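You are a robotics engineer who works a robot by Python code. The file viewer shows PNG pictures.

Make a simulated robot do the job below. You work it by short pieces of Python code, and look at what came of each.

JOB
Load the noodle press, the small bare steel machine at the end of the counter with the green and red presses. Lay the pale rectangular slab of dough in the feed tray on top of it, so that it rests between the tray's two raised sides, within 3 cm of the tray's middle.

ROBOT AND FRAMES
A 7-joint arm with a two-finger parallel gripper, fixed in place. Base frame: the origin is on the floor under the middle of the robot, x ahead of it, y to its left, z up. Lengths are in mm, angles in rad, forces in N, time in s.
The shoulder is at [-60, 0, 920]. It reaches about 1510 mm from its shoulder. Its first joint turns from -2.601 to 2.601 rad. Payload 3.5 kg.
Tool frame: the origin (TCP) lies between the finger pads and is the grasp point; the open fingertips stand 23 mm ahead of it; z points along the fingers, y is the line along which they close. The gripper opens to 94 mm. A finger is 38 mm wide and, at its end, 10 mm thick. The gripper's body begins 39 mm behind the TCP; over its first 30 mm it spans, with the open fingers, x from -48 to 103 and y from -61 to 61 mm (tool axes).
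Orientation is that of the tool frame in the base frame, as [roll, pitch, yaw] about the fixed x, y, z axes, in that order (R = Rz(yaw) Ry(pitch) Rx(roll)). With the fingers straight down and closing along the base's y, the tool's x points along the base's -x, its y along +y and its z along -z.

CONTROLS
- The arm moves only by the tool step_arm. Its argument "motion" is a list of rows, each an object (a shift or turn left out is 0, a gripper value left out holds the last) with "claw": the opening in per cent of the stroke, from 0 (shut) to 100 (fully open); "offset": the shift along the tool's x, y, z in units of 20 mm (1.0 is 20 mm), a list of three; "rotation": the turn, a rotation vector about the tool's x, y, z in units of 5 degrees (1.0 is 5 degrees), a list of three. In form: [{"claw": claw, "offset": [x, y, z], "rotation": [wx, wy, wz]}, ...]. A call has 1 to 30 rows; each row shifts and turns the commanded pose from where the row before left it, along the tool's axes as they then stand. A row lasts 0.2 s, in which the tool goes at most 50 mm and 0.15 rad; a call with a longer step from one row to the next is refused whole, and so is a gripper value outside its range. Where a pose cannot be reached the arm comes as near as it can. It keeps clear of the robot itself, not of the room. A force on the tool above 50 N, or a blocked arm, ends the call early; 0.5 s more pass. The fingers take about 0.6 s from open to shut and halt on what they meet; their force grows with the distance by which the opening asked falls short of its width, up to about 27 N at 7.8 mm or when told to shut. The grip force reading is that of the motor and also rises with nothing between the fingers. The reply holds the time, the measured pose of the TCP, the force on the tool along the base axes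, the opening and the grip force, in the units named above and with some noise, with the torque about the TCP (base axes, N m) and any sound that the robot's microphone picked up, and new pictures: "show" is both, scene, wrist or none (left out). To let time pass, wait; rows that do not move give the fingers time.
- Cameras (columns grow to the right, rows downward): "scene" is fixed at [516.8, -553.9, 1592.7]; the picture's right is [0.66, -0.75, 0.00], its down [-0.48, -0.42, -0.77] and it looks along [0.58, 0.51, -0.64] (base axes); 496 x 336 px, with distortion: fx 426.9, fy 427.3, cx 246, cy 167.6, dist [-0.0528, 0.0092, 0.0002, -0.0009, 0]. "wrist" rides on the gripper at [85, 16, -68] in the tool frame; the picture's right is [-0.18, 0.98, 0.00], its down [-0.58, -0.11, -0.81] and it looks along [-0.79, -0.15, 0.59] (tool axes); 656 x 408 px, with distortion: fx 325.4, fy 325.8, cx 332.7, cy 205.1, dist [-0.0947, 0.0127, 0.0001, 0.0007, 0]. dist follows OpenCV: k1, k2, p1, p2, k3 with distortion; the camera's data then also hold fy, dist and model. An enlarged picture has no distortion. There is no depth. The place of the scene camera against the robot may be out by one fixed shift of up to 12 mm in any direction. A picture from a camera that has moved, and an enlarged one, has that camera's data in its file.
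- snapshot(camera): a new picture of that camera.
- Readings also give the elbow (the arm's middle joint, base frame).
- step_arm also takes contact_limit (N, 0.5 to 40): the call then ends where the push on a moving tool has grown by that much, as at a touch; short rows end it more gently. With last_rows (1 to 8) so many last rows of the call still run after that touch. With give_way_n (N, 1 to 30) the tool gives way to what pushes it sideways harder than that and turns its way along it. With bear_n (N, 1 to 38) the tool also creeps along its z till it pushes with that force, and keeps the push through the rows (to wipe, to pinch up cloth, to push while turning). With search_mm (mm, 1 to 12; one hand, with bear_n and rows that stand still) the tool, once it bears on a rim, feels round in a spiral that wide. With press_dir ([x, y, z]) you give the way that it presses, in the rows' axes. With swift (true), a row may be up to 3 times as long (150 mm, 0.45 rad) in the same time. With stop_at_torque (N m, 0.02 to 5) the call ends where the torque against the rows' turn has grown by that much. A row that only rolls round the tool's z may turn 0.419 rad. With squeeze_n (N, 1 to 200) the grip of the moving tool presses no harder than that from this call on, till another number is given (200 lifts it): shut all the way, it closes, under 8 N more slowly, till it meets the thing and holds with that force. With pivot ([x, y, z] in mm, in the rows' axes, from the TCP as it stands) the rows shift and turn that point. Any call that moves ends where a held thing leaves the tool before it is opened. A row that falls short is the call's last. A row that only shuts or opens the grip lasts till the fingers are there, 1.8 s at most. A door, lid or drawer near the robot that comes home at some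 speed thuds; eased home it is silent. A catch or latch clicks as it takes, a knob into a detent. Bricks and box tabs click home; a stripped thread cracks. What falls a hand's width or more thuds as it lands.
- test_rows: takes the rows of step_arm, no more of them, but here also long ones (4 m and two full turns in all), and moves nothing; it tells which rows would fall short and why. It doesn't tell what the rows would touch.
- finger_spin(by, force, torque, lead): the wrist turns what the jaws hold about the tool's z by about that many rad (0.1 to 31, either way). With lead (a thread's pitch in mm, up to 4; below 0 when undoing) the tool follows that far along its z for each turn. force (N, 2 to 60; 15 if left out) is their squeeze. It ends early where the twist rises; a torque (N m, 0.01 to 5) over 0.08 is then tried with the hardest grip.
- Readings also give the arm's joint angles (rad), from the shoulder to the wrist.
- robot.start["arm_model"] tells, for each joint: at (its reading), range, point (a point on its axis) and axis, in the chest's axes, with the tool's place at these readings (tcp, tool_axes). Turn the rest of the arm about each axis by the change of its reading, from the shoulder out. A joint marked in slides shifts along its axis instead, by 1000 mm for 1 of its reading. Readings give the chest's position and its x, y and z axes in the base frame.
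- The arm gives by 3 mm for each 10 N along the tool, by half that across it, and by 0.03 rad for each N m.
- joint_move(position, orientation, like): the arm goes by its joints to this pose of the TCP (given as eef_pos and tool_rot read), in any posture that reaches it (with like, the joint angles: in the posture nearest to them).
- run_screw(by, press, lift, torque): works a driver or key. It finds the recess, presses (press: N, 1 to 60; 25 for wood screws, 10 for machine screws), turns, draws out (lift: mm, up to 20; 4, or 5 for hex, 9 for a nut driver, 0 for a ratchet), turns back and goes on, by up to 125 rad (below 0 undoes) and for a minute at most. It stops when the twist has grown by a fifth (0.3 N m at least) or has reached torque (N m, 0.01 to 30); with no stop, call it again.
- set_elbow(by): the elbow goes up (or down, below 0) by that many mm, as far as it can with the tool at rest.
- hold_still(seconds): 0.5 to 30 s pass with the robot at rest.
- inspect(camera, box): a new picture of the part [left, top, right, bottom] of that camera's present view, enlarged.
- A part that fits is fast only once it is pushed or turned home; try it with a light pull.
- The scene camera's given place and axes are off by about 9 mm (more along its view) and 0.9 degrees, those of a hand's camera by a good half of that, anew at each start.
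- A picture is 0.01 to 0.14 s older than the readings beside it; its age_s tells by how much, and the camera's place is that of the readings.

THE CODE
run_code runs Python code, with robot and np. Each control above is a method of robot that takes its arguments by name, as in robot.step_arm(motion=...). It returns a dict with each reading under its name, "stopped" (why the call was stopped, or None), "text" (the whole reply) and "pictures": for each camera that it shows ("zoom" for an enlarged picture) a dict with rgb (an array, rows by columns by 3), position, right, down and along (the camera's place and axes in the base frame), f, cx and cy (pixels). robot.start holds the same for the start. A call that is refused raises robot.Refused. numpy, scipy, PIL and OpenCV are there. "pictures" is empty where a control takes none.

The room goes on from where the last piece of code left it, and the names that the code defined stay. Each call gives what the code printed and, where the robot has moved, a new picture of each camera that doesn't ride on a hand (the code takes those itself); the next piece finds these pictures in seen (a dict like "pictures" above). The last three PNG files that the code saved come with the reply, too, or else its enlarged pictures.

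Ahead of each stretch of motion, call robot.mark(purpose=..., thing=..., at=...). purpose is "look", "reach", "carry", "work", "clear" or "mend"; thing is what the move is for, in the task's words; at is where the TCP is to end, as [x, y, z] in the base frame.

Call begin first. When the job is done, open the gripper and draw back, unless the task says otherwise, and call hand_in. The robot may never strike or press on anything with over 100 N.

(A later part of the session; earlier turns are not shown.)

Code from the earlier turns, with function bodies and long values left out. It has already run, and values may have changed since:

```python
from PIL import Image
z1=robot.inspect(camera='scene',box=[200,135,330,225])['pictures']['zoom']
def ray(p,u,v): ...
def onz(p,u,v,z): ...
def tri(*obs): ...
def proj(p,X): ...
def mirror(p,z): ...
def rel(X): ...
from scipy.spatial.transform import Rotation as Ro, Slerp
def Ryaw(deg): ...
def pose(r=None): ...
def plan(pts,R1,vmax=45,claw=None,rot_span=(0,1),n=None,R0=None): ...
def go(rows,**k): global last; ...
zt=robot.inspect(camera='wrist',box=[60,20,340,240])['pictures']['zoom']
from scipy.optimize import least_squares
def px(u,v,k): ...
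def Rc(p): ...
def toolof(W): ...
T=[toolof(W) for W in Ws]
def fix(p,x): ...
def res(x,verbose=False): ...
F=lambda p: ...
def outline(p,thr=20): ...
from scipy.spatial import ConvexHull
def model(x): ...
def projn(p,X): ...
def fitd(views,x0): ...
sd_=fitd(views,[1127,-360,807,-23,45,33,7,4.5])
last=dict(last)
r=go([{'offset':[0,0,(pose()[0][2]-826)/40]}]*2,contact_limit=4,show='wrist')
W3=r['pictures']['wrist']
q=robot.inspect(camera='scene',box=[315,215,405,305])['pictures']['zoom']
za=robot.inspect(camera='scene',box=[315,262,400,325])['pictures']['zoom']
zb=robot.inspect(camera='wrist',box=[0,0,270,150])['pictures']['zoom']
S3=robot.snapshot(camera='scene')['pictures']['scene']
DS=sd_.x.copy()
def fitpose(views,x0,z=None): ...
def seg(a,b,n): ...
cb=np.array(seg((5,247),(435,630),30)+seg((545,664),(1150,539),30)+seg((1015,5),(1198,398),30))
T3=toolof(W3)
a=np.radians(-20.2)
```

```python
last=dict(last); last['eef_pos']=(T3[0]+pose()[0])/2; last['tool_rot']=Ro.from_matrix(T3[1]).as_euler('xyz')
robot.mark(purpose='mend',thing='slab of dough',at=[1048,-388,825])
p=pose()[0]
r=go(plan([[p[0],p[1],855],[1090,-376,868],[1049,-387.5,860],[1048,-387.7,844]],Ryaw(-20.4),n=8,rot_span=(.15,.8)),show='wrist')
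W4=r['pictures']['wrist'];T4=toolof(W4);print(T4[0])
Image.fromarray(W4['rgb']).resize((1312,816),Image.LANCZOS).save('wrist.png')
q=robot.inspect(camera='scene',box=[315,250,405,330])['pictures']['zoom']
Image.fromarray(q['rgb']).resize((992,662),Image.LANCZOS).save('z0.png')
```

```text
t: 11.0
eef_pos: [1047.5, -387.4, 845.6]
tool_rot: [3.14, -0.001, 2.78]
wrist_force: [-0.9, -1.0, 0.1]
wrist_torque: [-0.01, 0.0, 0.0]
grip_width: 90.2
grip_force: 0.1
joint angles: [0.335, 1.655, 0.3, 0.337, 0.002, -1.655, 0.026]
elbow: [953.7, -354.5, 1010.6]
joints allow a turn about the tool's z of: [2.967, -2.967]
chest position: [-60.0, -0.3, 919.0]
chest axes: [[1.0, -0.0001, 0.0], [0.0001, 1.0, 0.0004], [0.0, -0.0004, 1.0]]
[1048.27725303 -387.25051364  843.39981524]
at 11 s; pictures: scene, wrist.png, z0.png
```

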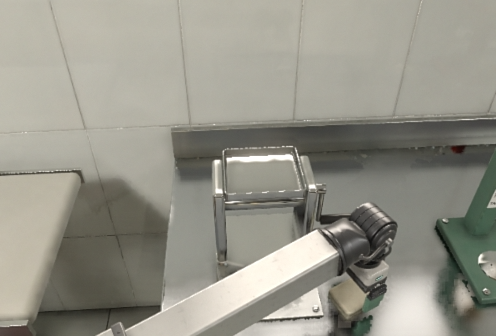

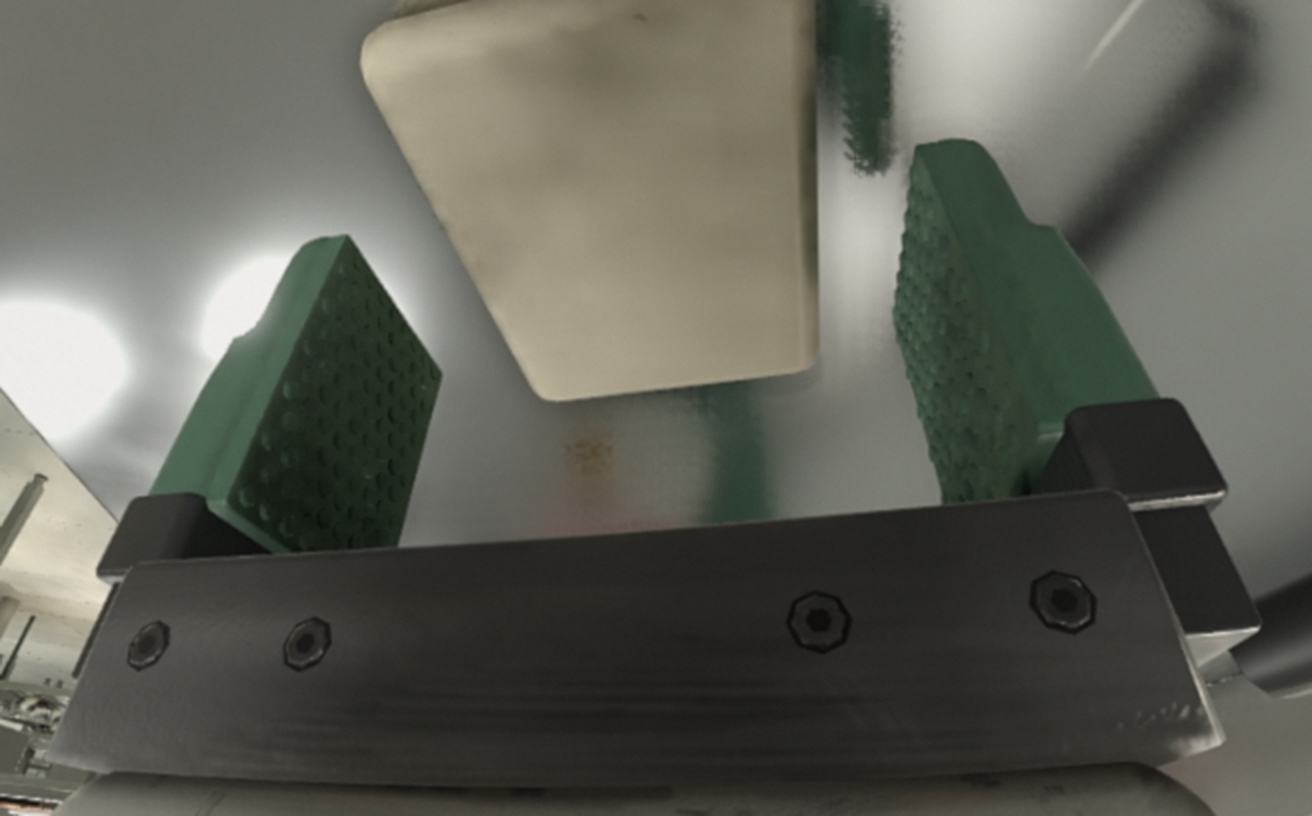

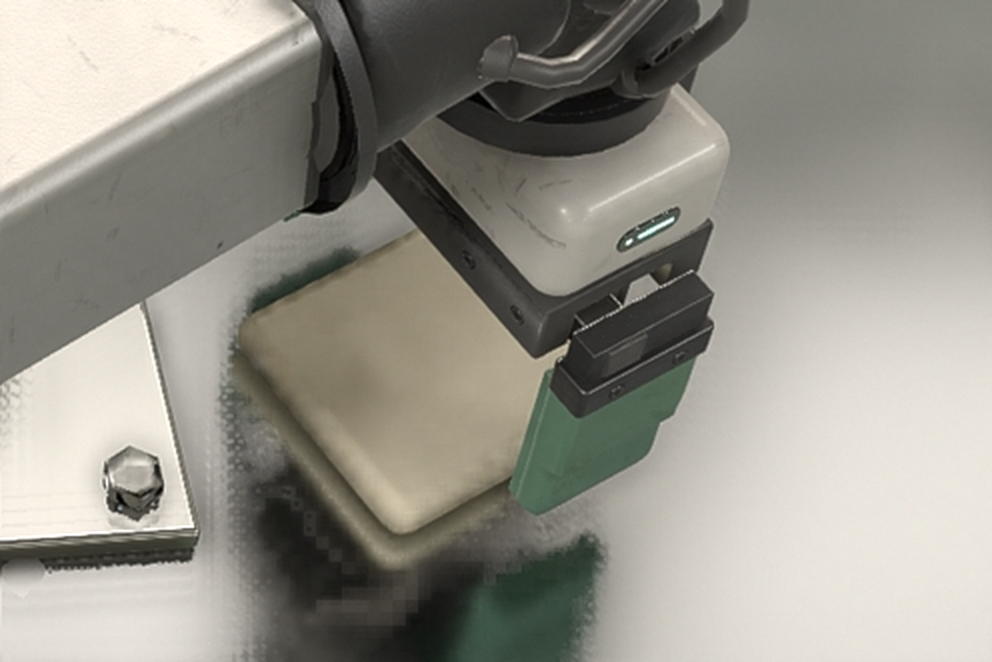

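```python
print([ (T4[1].T@(onz(F(W4),u/2,v/2,808)-T4[0])).round(1) for u,v in [(380,105),(520,370),(680,386),(818,300),(817,50),(430,12)]])
robot.mark(purpose='reach',thing='slab of dough',at=[1048,-388,825])
r=go([{'offset':[0,0,19.3/60]}]*3,contact_limit=5,show='wrist')
print(toolof(r['pictures']['wrist'])[0])
if r['eef_pos'][2]<829:
    r=go([{'claw':0}],squeeze_n=12,show='wrist')
W5=r['pictures']['wrist'];T5=toolof(W5);print(T5[0])
Image.fromarray(W5['rgb']).resize((1312,816),Image.LANCZOS).save('wrist.png')
q=robot.inspect(camera='scene',box=[315,255,405,335])['pictures']['zoom']
Image.fromarray(q['rgb']).resize((992,662),Image.LANCZOS).save('z0.png')
```

```text
[array([ 33.3, -35.9,  35.4]), array([-34.3, -36.5,  35.3]), array([-47. ,   0. ,  35.4]), array([-23.7,  33.3,  35.4]), array([28.9, 33.4, 35.5]), array([ 44.9, -21.5,  35.4])]
t: 12.3
eef_pos: [1046.3, -387.3, 826.7]
tool_rot: [3.14, -0.001, 2.78]
wrist_force: [0.3, -0.5, -0.3]
wrist_torque: [-0.05, 0.0, -0.02]
grip_width: 90.2
grip_force: 0.1
joint angles: [0.335, 1.639, 0.3, 0.337, 0.0, -1.639, 0.026]
elbow: [953.9, -354.9, 991.8]
joints allow a turn about the tool's z of: [2.967, -2.967]
chest position: [-60.0, -0.3, 919.0]
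chest axes: [[1.0, 0.0, 0.0], [0.0, 1.0, 0.0004], [0.0, -0.0004, 1.0]]
[1047.37408143 -386.97916861  825.63344786]
t: 15.7
eef_pos: [1046.2, -387.5, 827.2]
tool_rot: [-3.14, 0.0, 2.777]
wrist_force: [0.3, 1.0, 2.4]
mean force: [0.02, 0.25, 0.83]
wrist_torque: [0.04, 0.11, -0.06]
grip_width: 55.3
grip_force: 10.5
joint angles: [0.335, 1.639, 0.3, 0.337, -0.002, -1.639, 0.026]
elbow: [952.9, -351.6, 993.2]
joints allow a turn about the tool's z of: [2.967, -2.967]
chest position: [-60.0, -0.3, 919.0]
chest axes: [[1.0, 0.0, 0.0001], [0.0, 1.0, 0.0004], [-0.0001, -0.0004, 1.0]]
[1048.0231739  -387.33254768  825.67600655]
at 16 s; pictures: scene, wrist.png, z0.png
```

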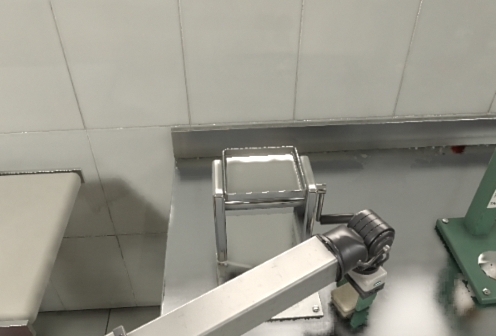

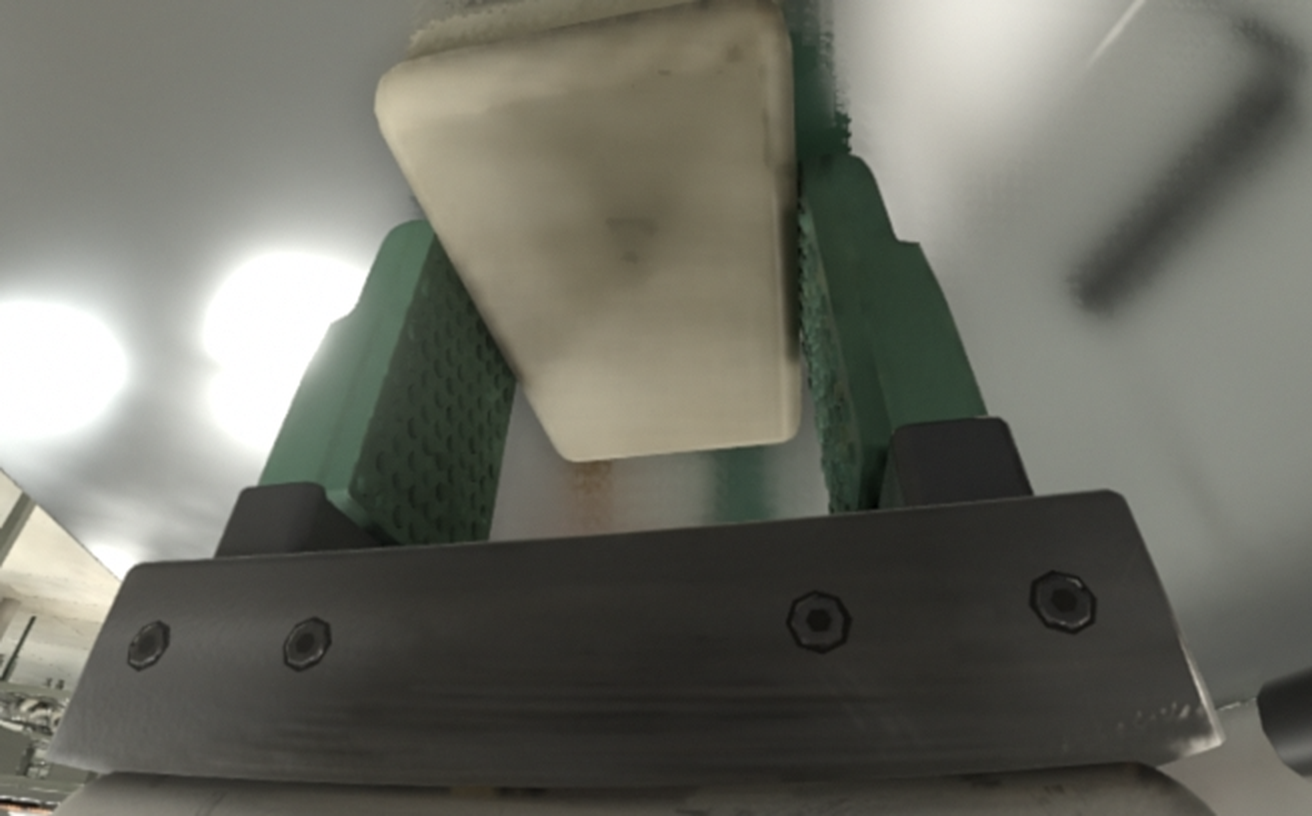

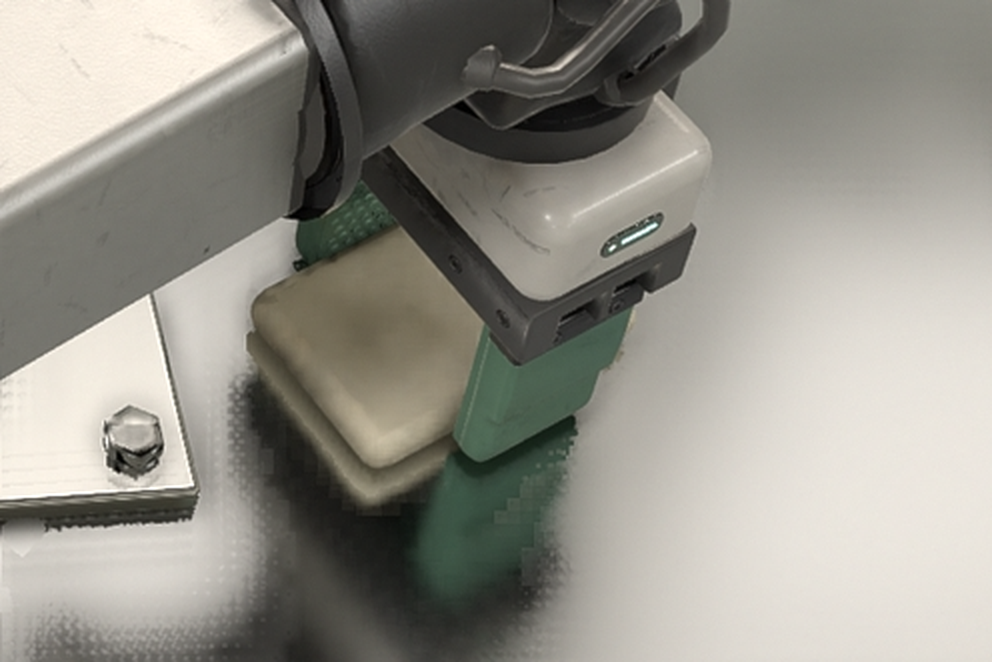

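```python
robot.mark(purpose='carry',thing='slab of dough',at=[1042,-131,1032])
r=go([{'offset':[0,0,-d/20]} for d in (2,6,12,15,10)],squeeze_n=6,show='wrist')
W6=r['pictures']['wrist'];T6=toolof(W6);print(T6[0])
Image.fromarray(W6['rgb']).resize((1312,816),Image.LANCZOS).save('wrist.png')
q=robot.inspect(camera='scene',box=[315,245,405,325])['pictures']['zoom']
Image.fromarray(q['rgb']).resize((992,662),Image.LANCZOS).save('z0.png')
TC=[onz(F(z1),*px(u,v,3),1021.5) for u,v in [(288,167),(1068,131),(1188,596),(312,640)]]
print(np.round(TC,1),np.mean(TC,0))
print('floor corner',tri((F(z1),*px(1040,192,3)),(F(zt),*px(958,718,2))))
```

```text
t: 17.4
eef_pos: [1047.1, -386.1, 870.7]
tool_rot: [-3.142, -0.001, 2.777]
wrist_force: [0.2, 1.4, -0.5]
wrist_torque: [-0.01, 0.03, 0.01]
grip_width: 55.8
grip_force: 6.5
joint angles: [0.335, 1.677, 0.302, 0.339, -0.002, -1.677, 0.028]
elbow: [954.0, -351.9, 1034.1]
joints allow a turn about the tool's z of: [2.967, -2.967]
chest position: [-60.0, -0.3, 919.0]
chest axes: [[1.0, 0.0, 0.0], [0.0, 1.0, 0.0005], [0.0, -0.0005, 1.0]]
[1048.05199819 -384.85329973  870.53084024]
[[1036.2  -24.2 1021.5]
 [1149.3 -137.2 1021.5]
 [1048.  -236.8 1021.5]
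 [ 935.7 -124.1 1021.5]] [1042.28826927 -130.59054125 1021.5       ]
floor corner (array([1141.3, -136.2, 1008.2]), [1.5, 1.5])
at 17 s; pictures: scene, wrist.png, z0.png
```

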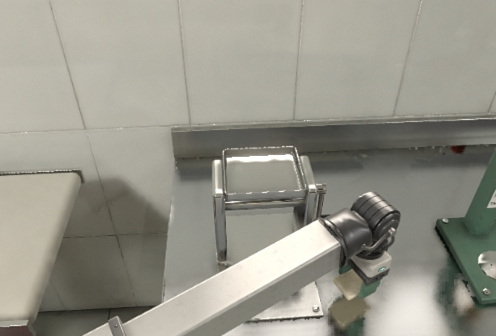

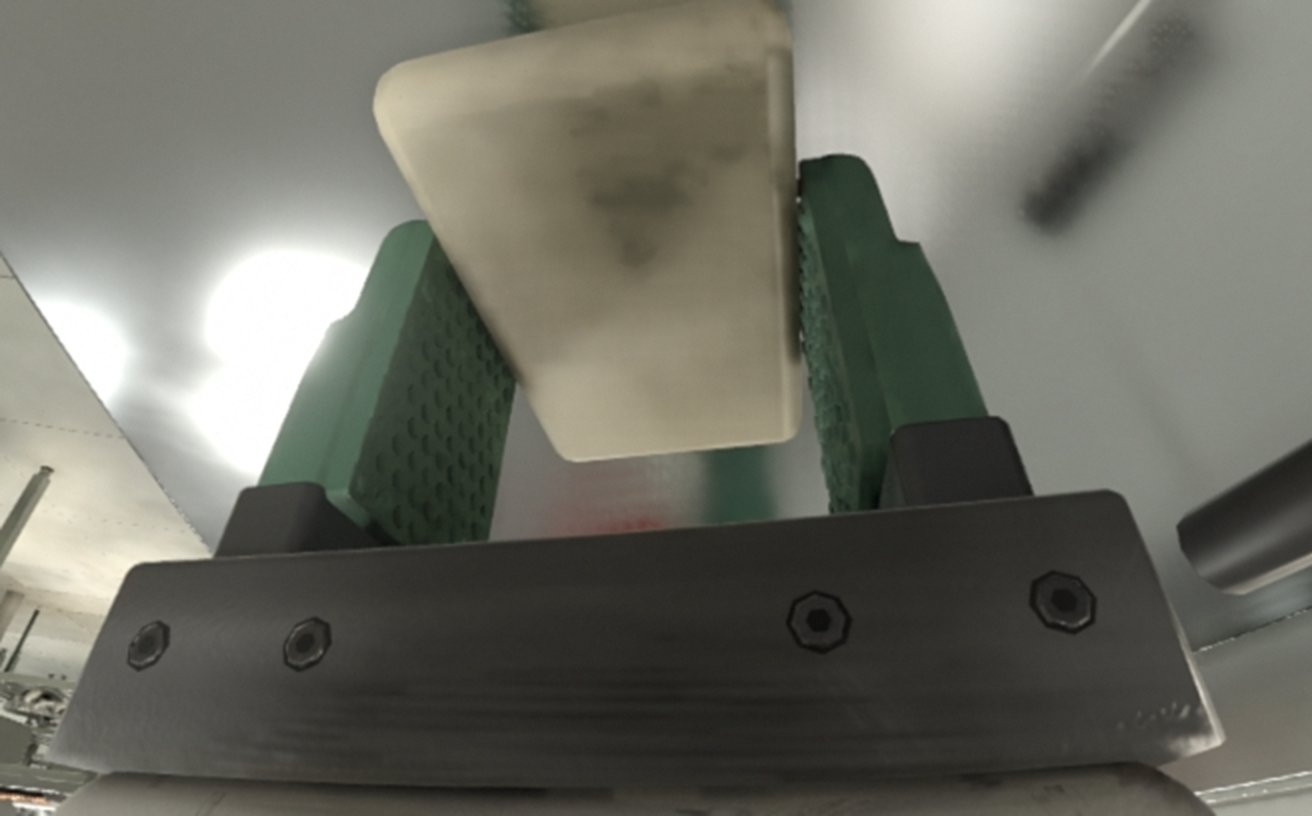

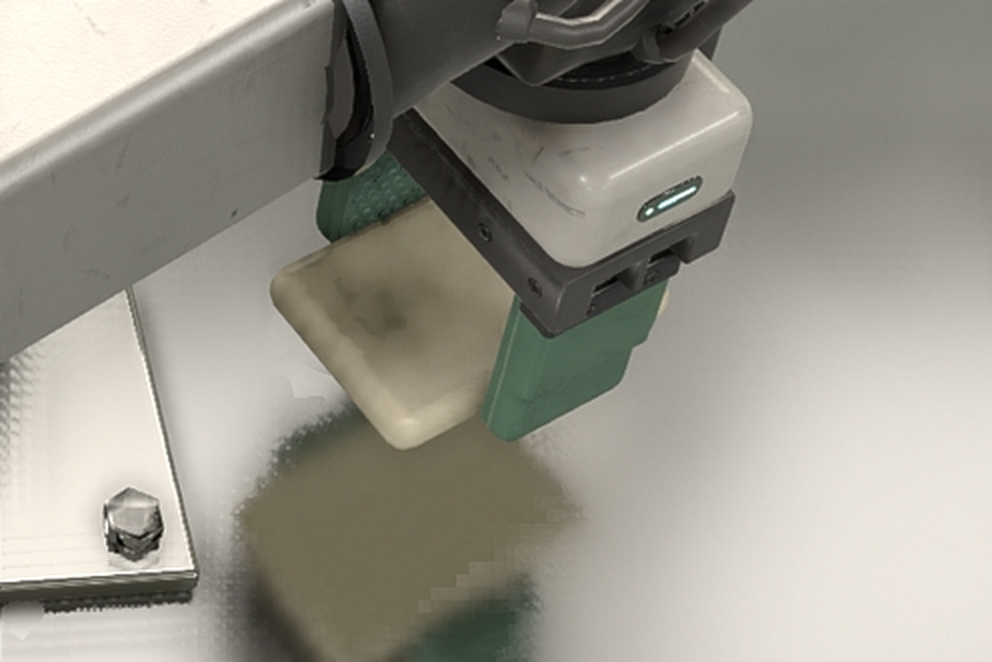

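```python
last=dict(last); last['eef_pos']=(T6[0]+pose()[0])/2
rows=plan([[1047,-378,990],[1046,-325,1075],[1044,-230,1092],[1042.3,-142,1080],[1042.3,-130.6,1048]],Ryaw(-45.2),vmax=40,rot_span=(.1,.85))
t=robot.test_rows(motion=rows)['text'];print(t)
if 'every row' in t:
    robot.mark(purpose='carry',thing='slab of dough',at=[1042,-131,1032])
    r=go(rows,show='wrist')
    W7=r['pictures']['wrist'];T7=toolof(W7);print(T7[0])
    Image.fromarray(W7['rgb']).resize((1312,816),Image.LANCZOS).save('wrist.png')
    q=robot.inspect(camera='scene',box=[200,125,330,225])['pictures']['zoom']
    Image.fromarray(q['rgb']).resize((992,662),Image.LANCZOS).save('z0.png')
```

```text
every row is in reach
t: 21.2
eef_pos: [1042.2, -131.5, 1048.4]
tool_rot: [-3.134, 0.003, 2.364]
wrist_force: [0.7, -0.2, -1.6]
wrist_torque: [0.0, 0.01, 0.03]
grip_width: 55.8
grip_force: 6.3
joint angles: [0.117, 1.836, 0.29, 0.321, -0.007, -1.836, 0.66]
elbow: [946.6, -118.5, 1197.6]
joints allow a turn about the tool's z of: [2.269, -3.665]
chest position: [-60.0, 0.1, 919.0]
chest axes: [[1.0, 0.0, 0.0], [0.0, 1.0, 0.0], [0.0, 0.0, 1.0]]
[1040.97138944 -130.97346438 1045.83115473]
at 21 s; pictures: scene, wrist.png, z0.png
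```

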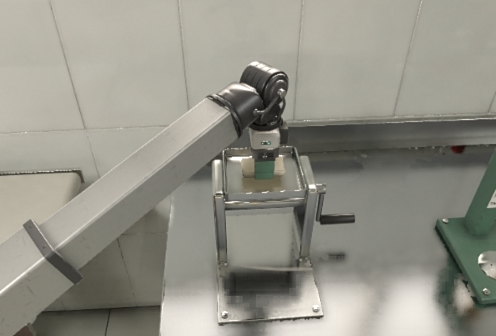

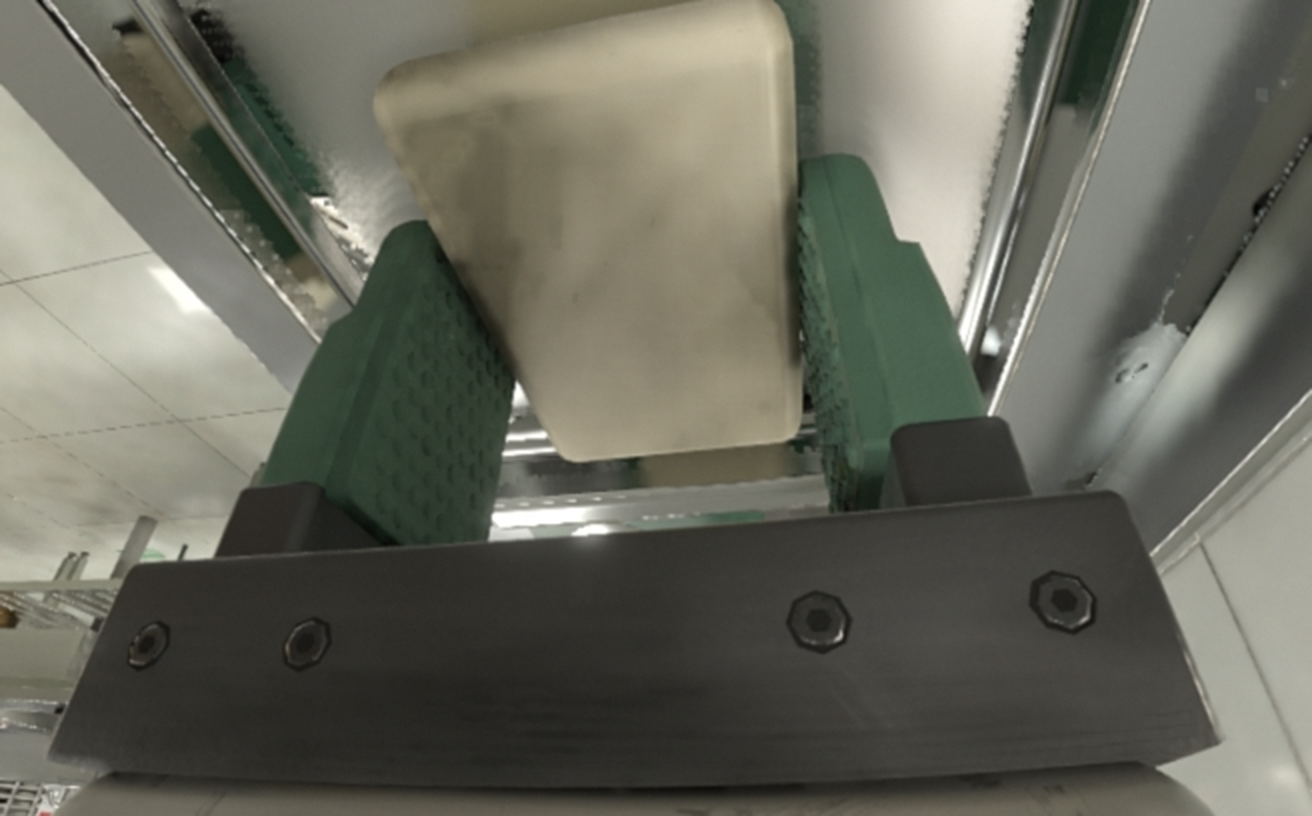

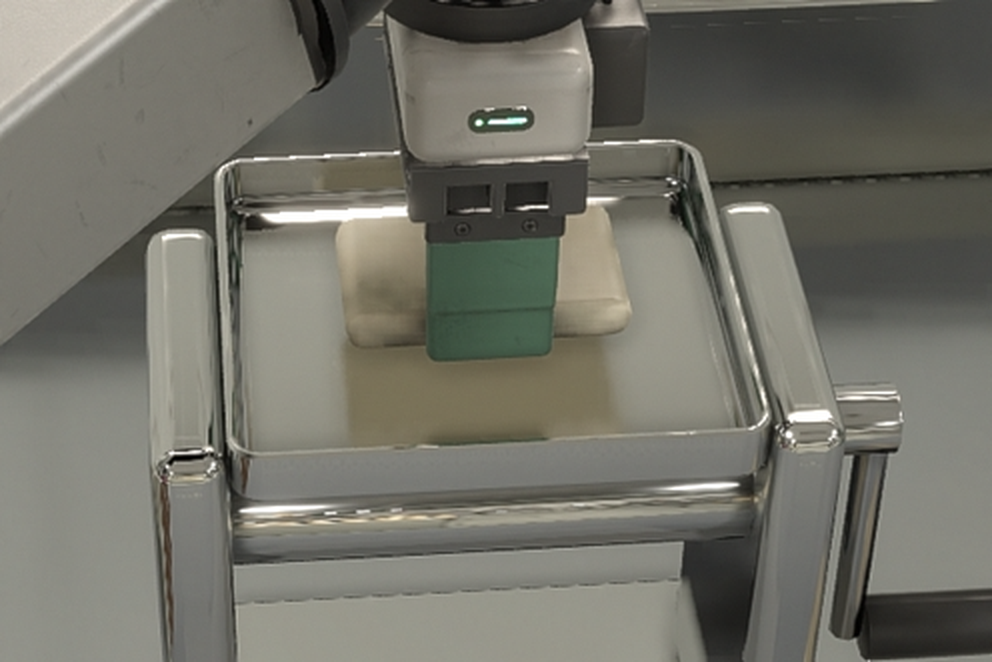

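```python
print(tri((F(q),490/2,358/2),(mirror(F(q),1003),488/2,440/2)))
robot.mark(purpose='carry',thing='slab of dough',at=[1042,-131,1029])
r=go([{'offset':[0,0,d/20]} for d in (5,5,3,2,2,2,2,2,2)],contact_limit=3,show='wrist')
W8=r['pictures']['wrist'];T8=toolof(W8);print(T8[0])
Image.fromarray(W8['rgb']).resize((1312,816),Image.LANCZOS).save('wrist.png')
q=robot.inspect(camera='scene',box=[200,125,330,225])['pictures']['zoom']
Image.fromarray(q['rgb']).resize((992,662),Image.LANCZOS).save('z0.png')
```

```text
(array([1019.1, -154.7, 1020.3]), [0.1, 0.1])
t: 23.1
eef_pos: [1041.3, -132.3, 1031.5]
tool_rot: [-3.136, 0.003, 2.362]
wrist_force: [-1.1, 0.2, 0.2]
wrist_torque: [0.01, 0.03, 0.01]
grip_width: 55.8
grip_force: 6.1
joint angles: [0.119, 1.822, 0.286, 0.318, -0.007, -1.822, 0.66]
elbow: [943.8, -120.5, 1179.4]
joints allow a turn about the tool's z of: [2.269, -3.665]
chest position: [-60.0, 0.1, 919.0]
chest axes: [[1.0, 0.0, 0.0], [0.0, 1.0, 0.0], [0.0, 0.0, 1.0]]
stopped in row 7: the force on the tool changed by as much as was asked; the commanded pose now lies on the row's line, as far along as the tool got
[1041.85002795 -132.72415888 1029.26725224]
at 23 s; pictures: scene, wrist.png, z0.png
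```

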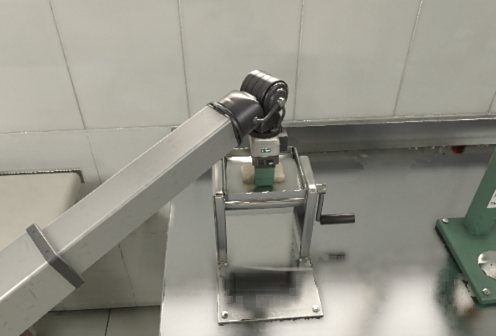

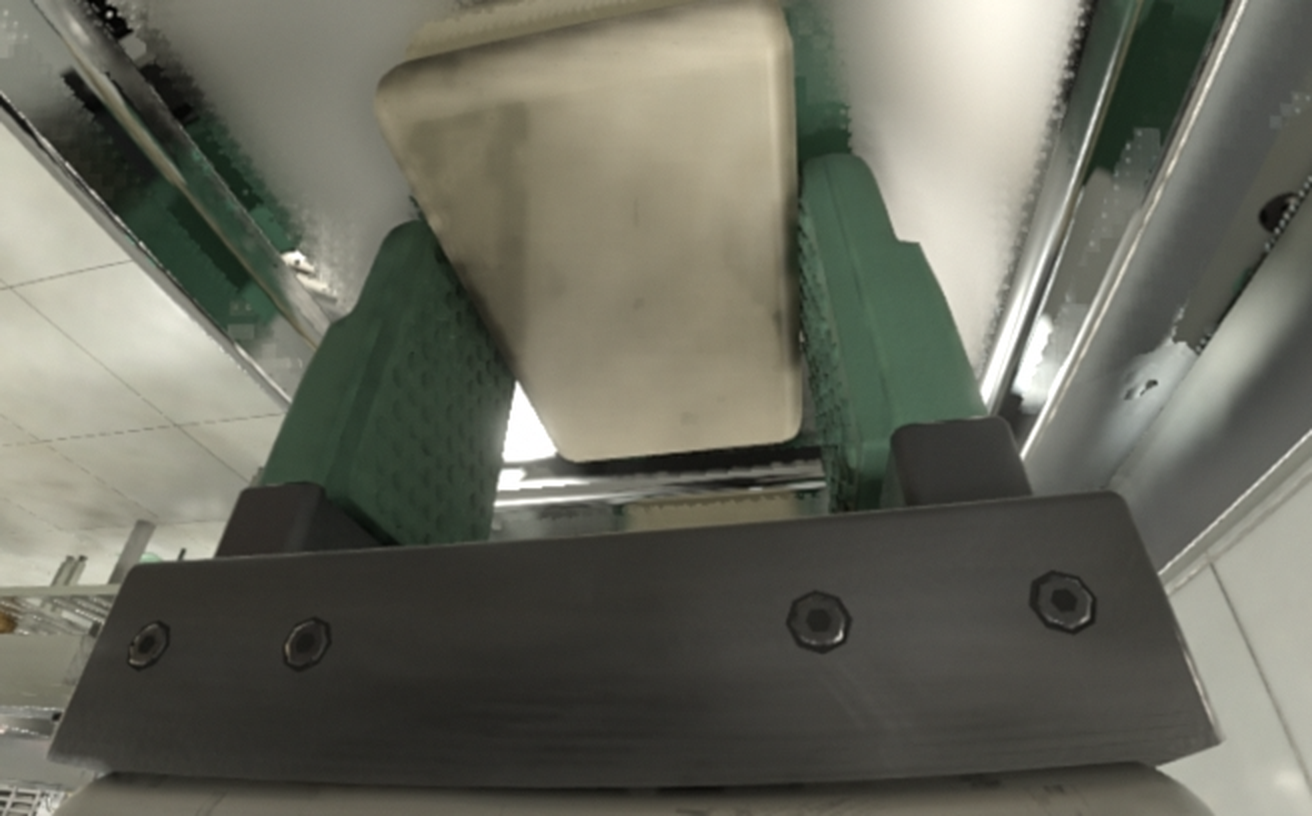

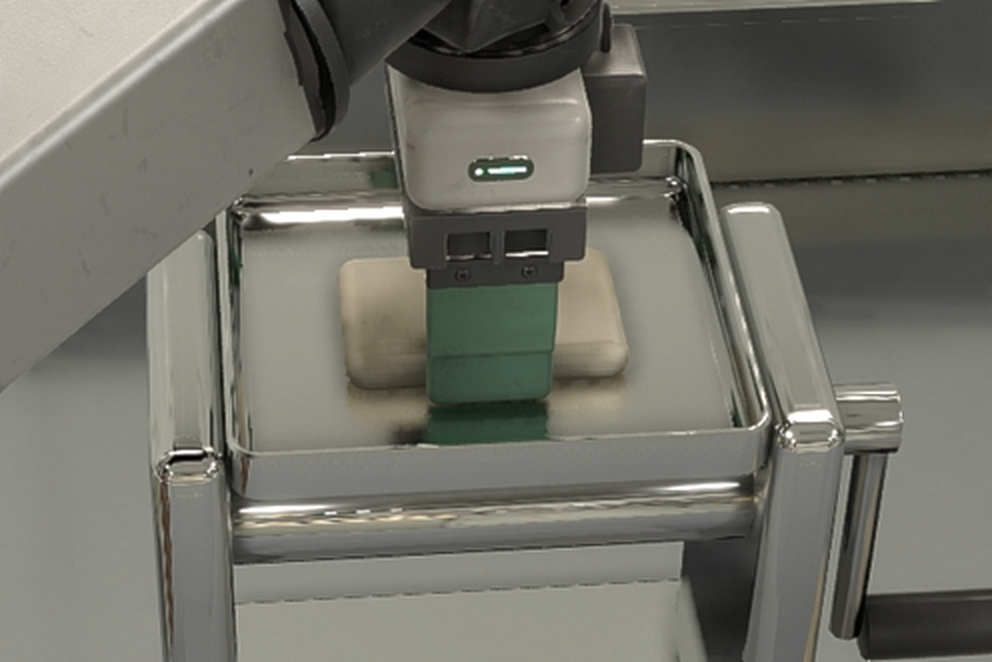

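```python
robot.mark(purpose='clear',thing='slab of dough',at=[1015,-95,1125])
rows=plan([[1041,-131,1075],[1015,-95,1125]],pose()[1],n=5)
for i,x in enumerate(rows): x['claw']=88 if i<2 else 100
print(robot.test_rows(motion=rows)['text'])
r=go([{'claw':88}])
if r['grip_width']>78:
    r=go(rows,show='wrist')
    W9=r['pictures']['wrist']
    Image.fromarray(W9['rgb']).resize((1312,816),Image.LANCZOS).save('wrist.png')
q=robot.inspect(camera='scene',box=[200,125,330,225])['pictures']['zoom']
Image.fromarray(q['rgb']).resize((992,662),Image.LANCZOS).save('z0.png')
```

```text
every row is in reach
t: 24.4
eef_pos: [1042.1, -131.1, 1030.0]
tool_rot: [-3.136, 0.003, 2.362]
wrist_force: [-0.2, 0.1, 0.3]
mean force: [-0.06, 0.22, -0.13]
wrist_torque: [0.03, 0.03, 0.0]
grip_width: 82.6
grip_force: 0.0
joint angles: [0.117, 1.822, 0.288, 0.319, -0.007, -1.822, 0.66]
elbow: [945.9, -119.8, 1178.1]
joints allow a turn about the tool's z of: [2.269, -3.665]
chest position: [-60.0, 0.1, 919.0]
chest axes: [[1.0, 0.0, 0.0], [0.0, 1.0, 0.0], [0.0, 0.0, 1.0]]
t: 25.8
eef_pos: [1015.1, -92.8, 1125.9]
tool_rot: [-3.136, 0.004, 2.362]
wrist_force: [0.4, -0.5, 1.6]
wrist_torque: [0.04, -0.02, 0.02]
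grip_width: 93.6
grip_force: 0.1
joint angles: [0.086, 1.908, 0.286, 0.318, -0.007, -1.908, 0.691]
elbow: [920.4, -84.4, 1265.6]
joints allow a turn about the tool's z of: [2.269, -0.524]
chest position: [-60.0, 0.2, 919.0]
chest axes: [[1.0, -0.0002, 0.0], [0.0002, 1.0, -0.0001], [0.0, 0.0001, 1.0]]
at 26 s; pictures: scene, wrist.png, z0.png
```

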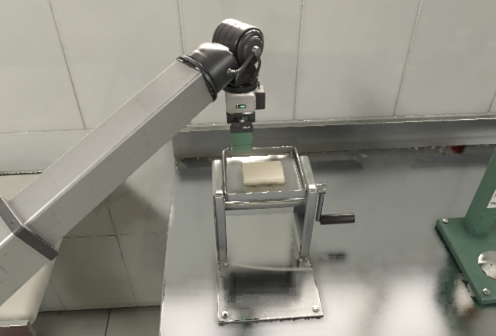

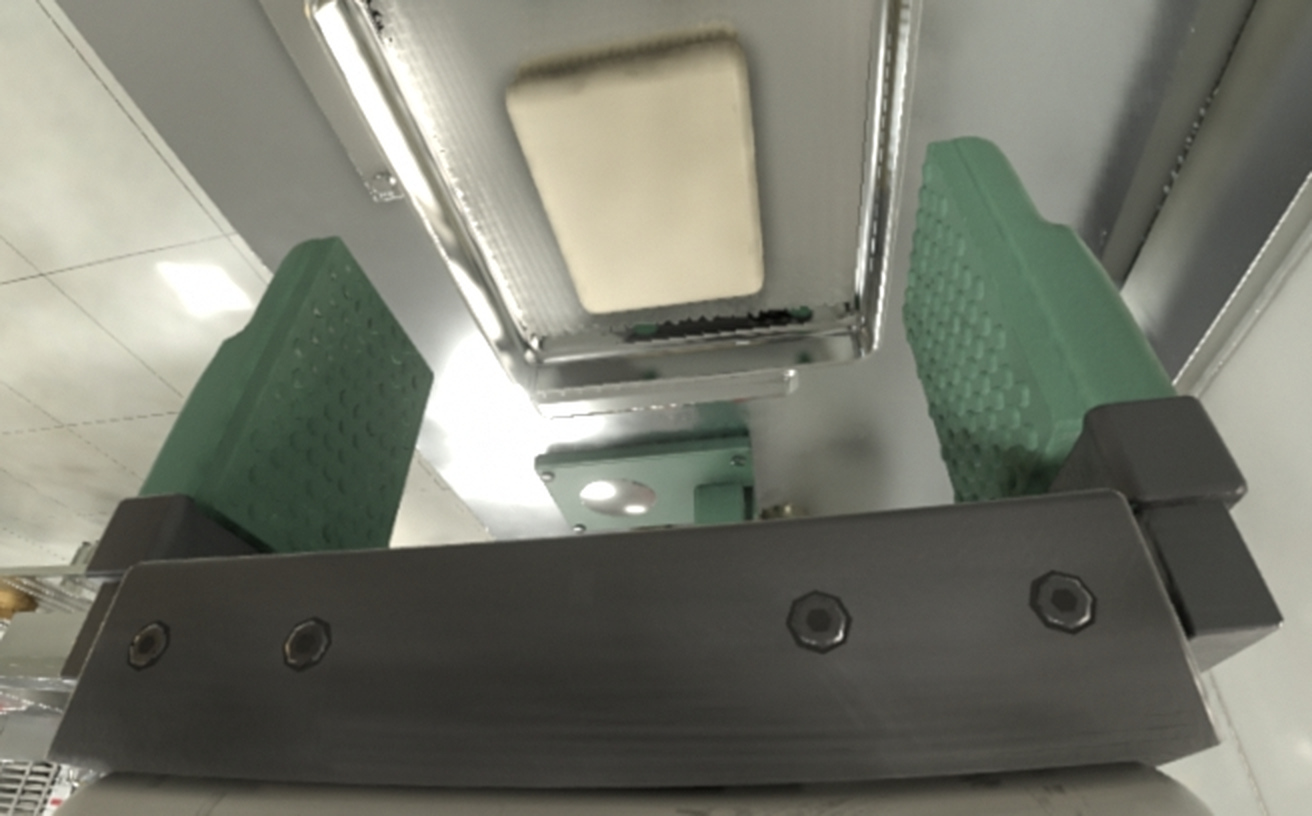

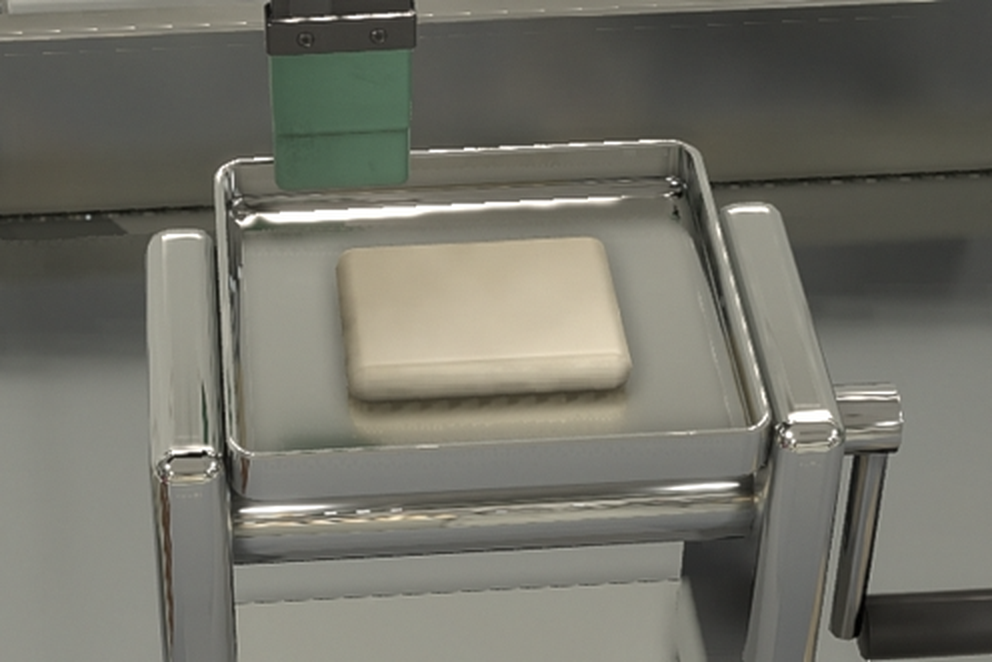

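```python
C=np.array([onz(F(q),*px(u,v,2),1012) for u,v in [(337,255),(605,241),(633,380),(348,393)]])
print(C.mean(0),np.linalg.norm(C.mean(0)[:2]-np.mean(TC,0)[:2]),[round(np.linalg.norm(C[i]-C[(i+1)%4])) for i in range(4)])
C=np.array([onz(F(W9),*px(u,v,2),1012) for u,v in [(502,88),(746,42),(765,291),(586,314)]])
print(C.mean(0),np.linalg.norm(C.mean(0)[:2]-np.mean(TC,0)[:2]),[round(np.linalg.norm(C[i]-C[(i+1)%4])) for i in range(4)])
```

```text
[1041.18252846 -132.96129258 1012.        ] 2.615936666235908 [89, 70, 89, 69]
[1042.83556962 -134.63774555 1012.        ] 4.084042158273233 [68, 91, 68, 91]
at 26 s; pictures: none, as the robot has not moved
```

Request:
hand_in()

```text
Handed in.
```

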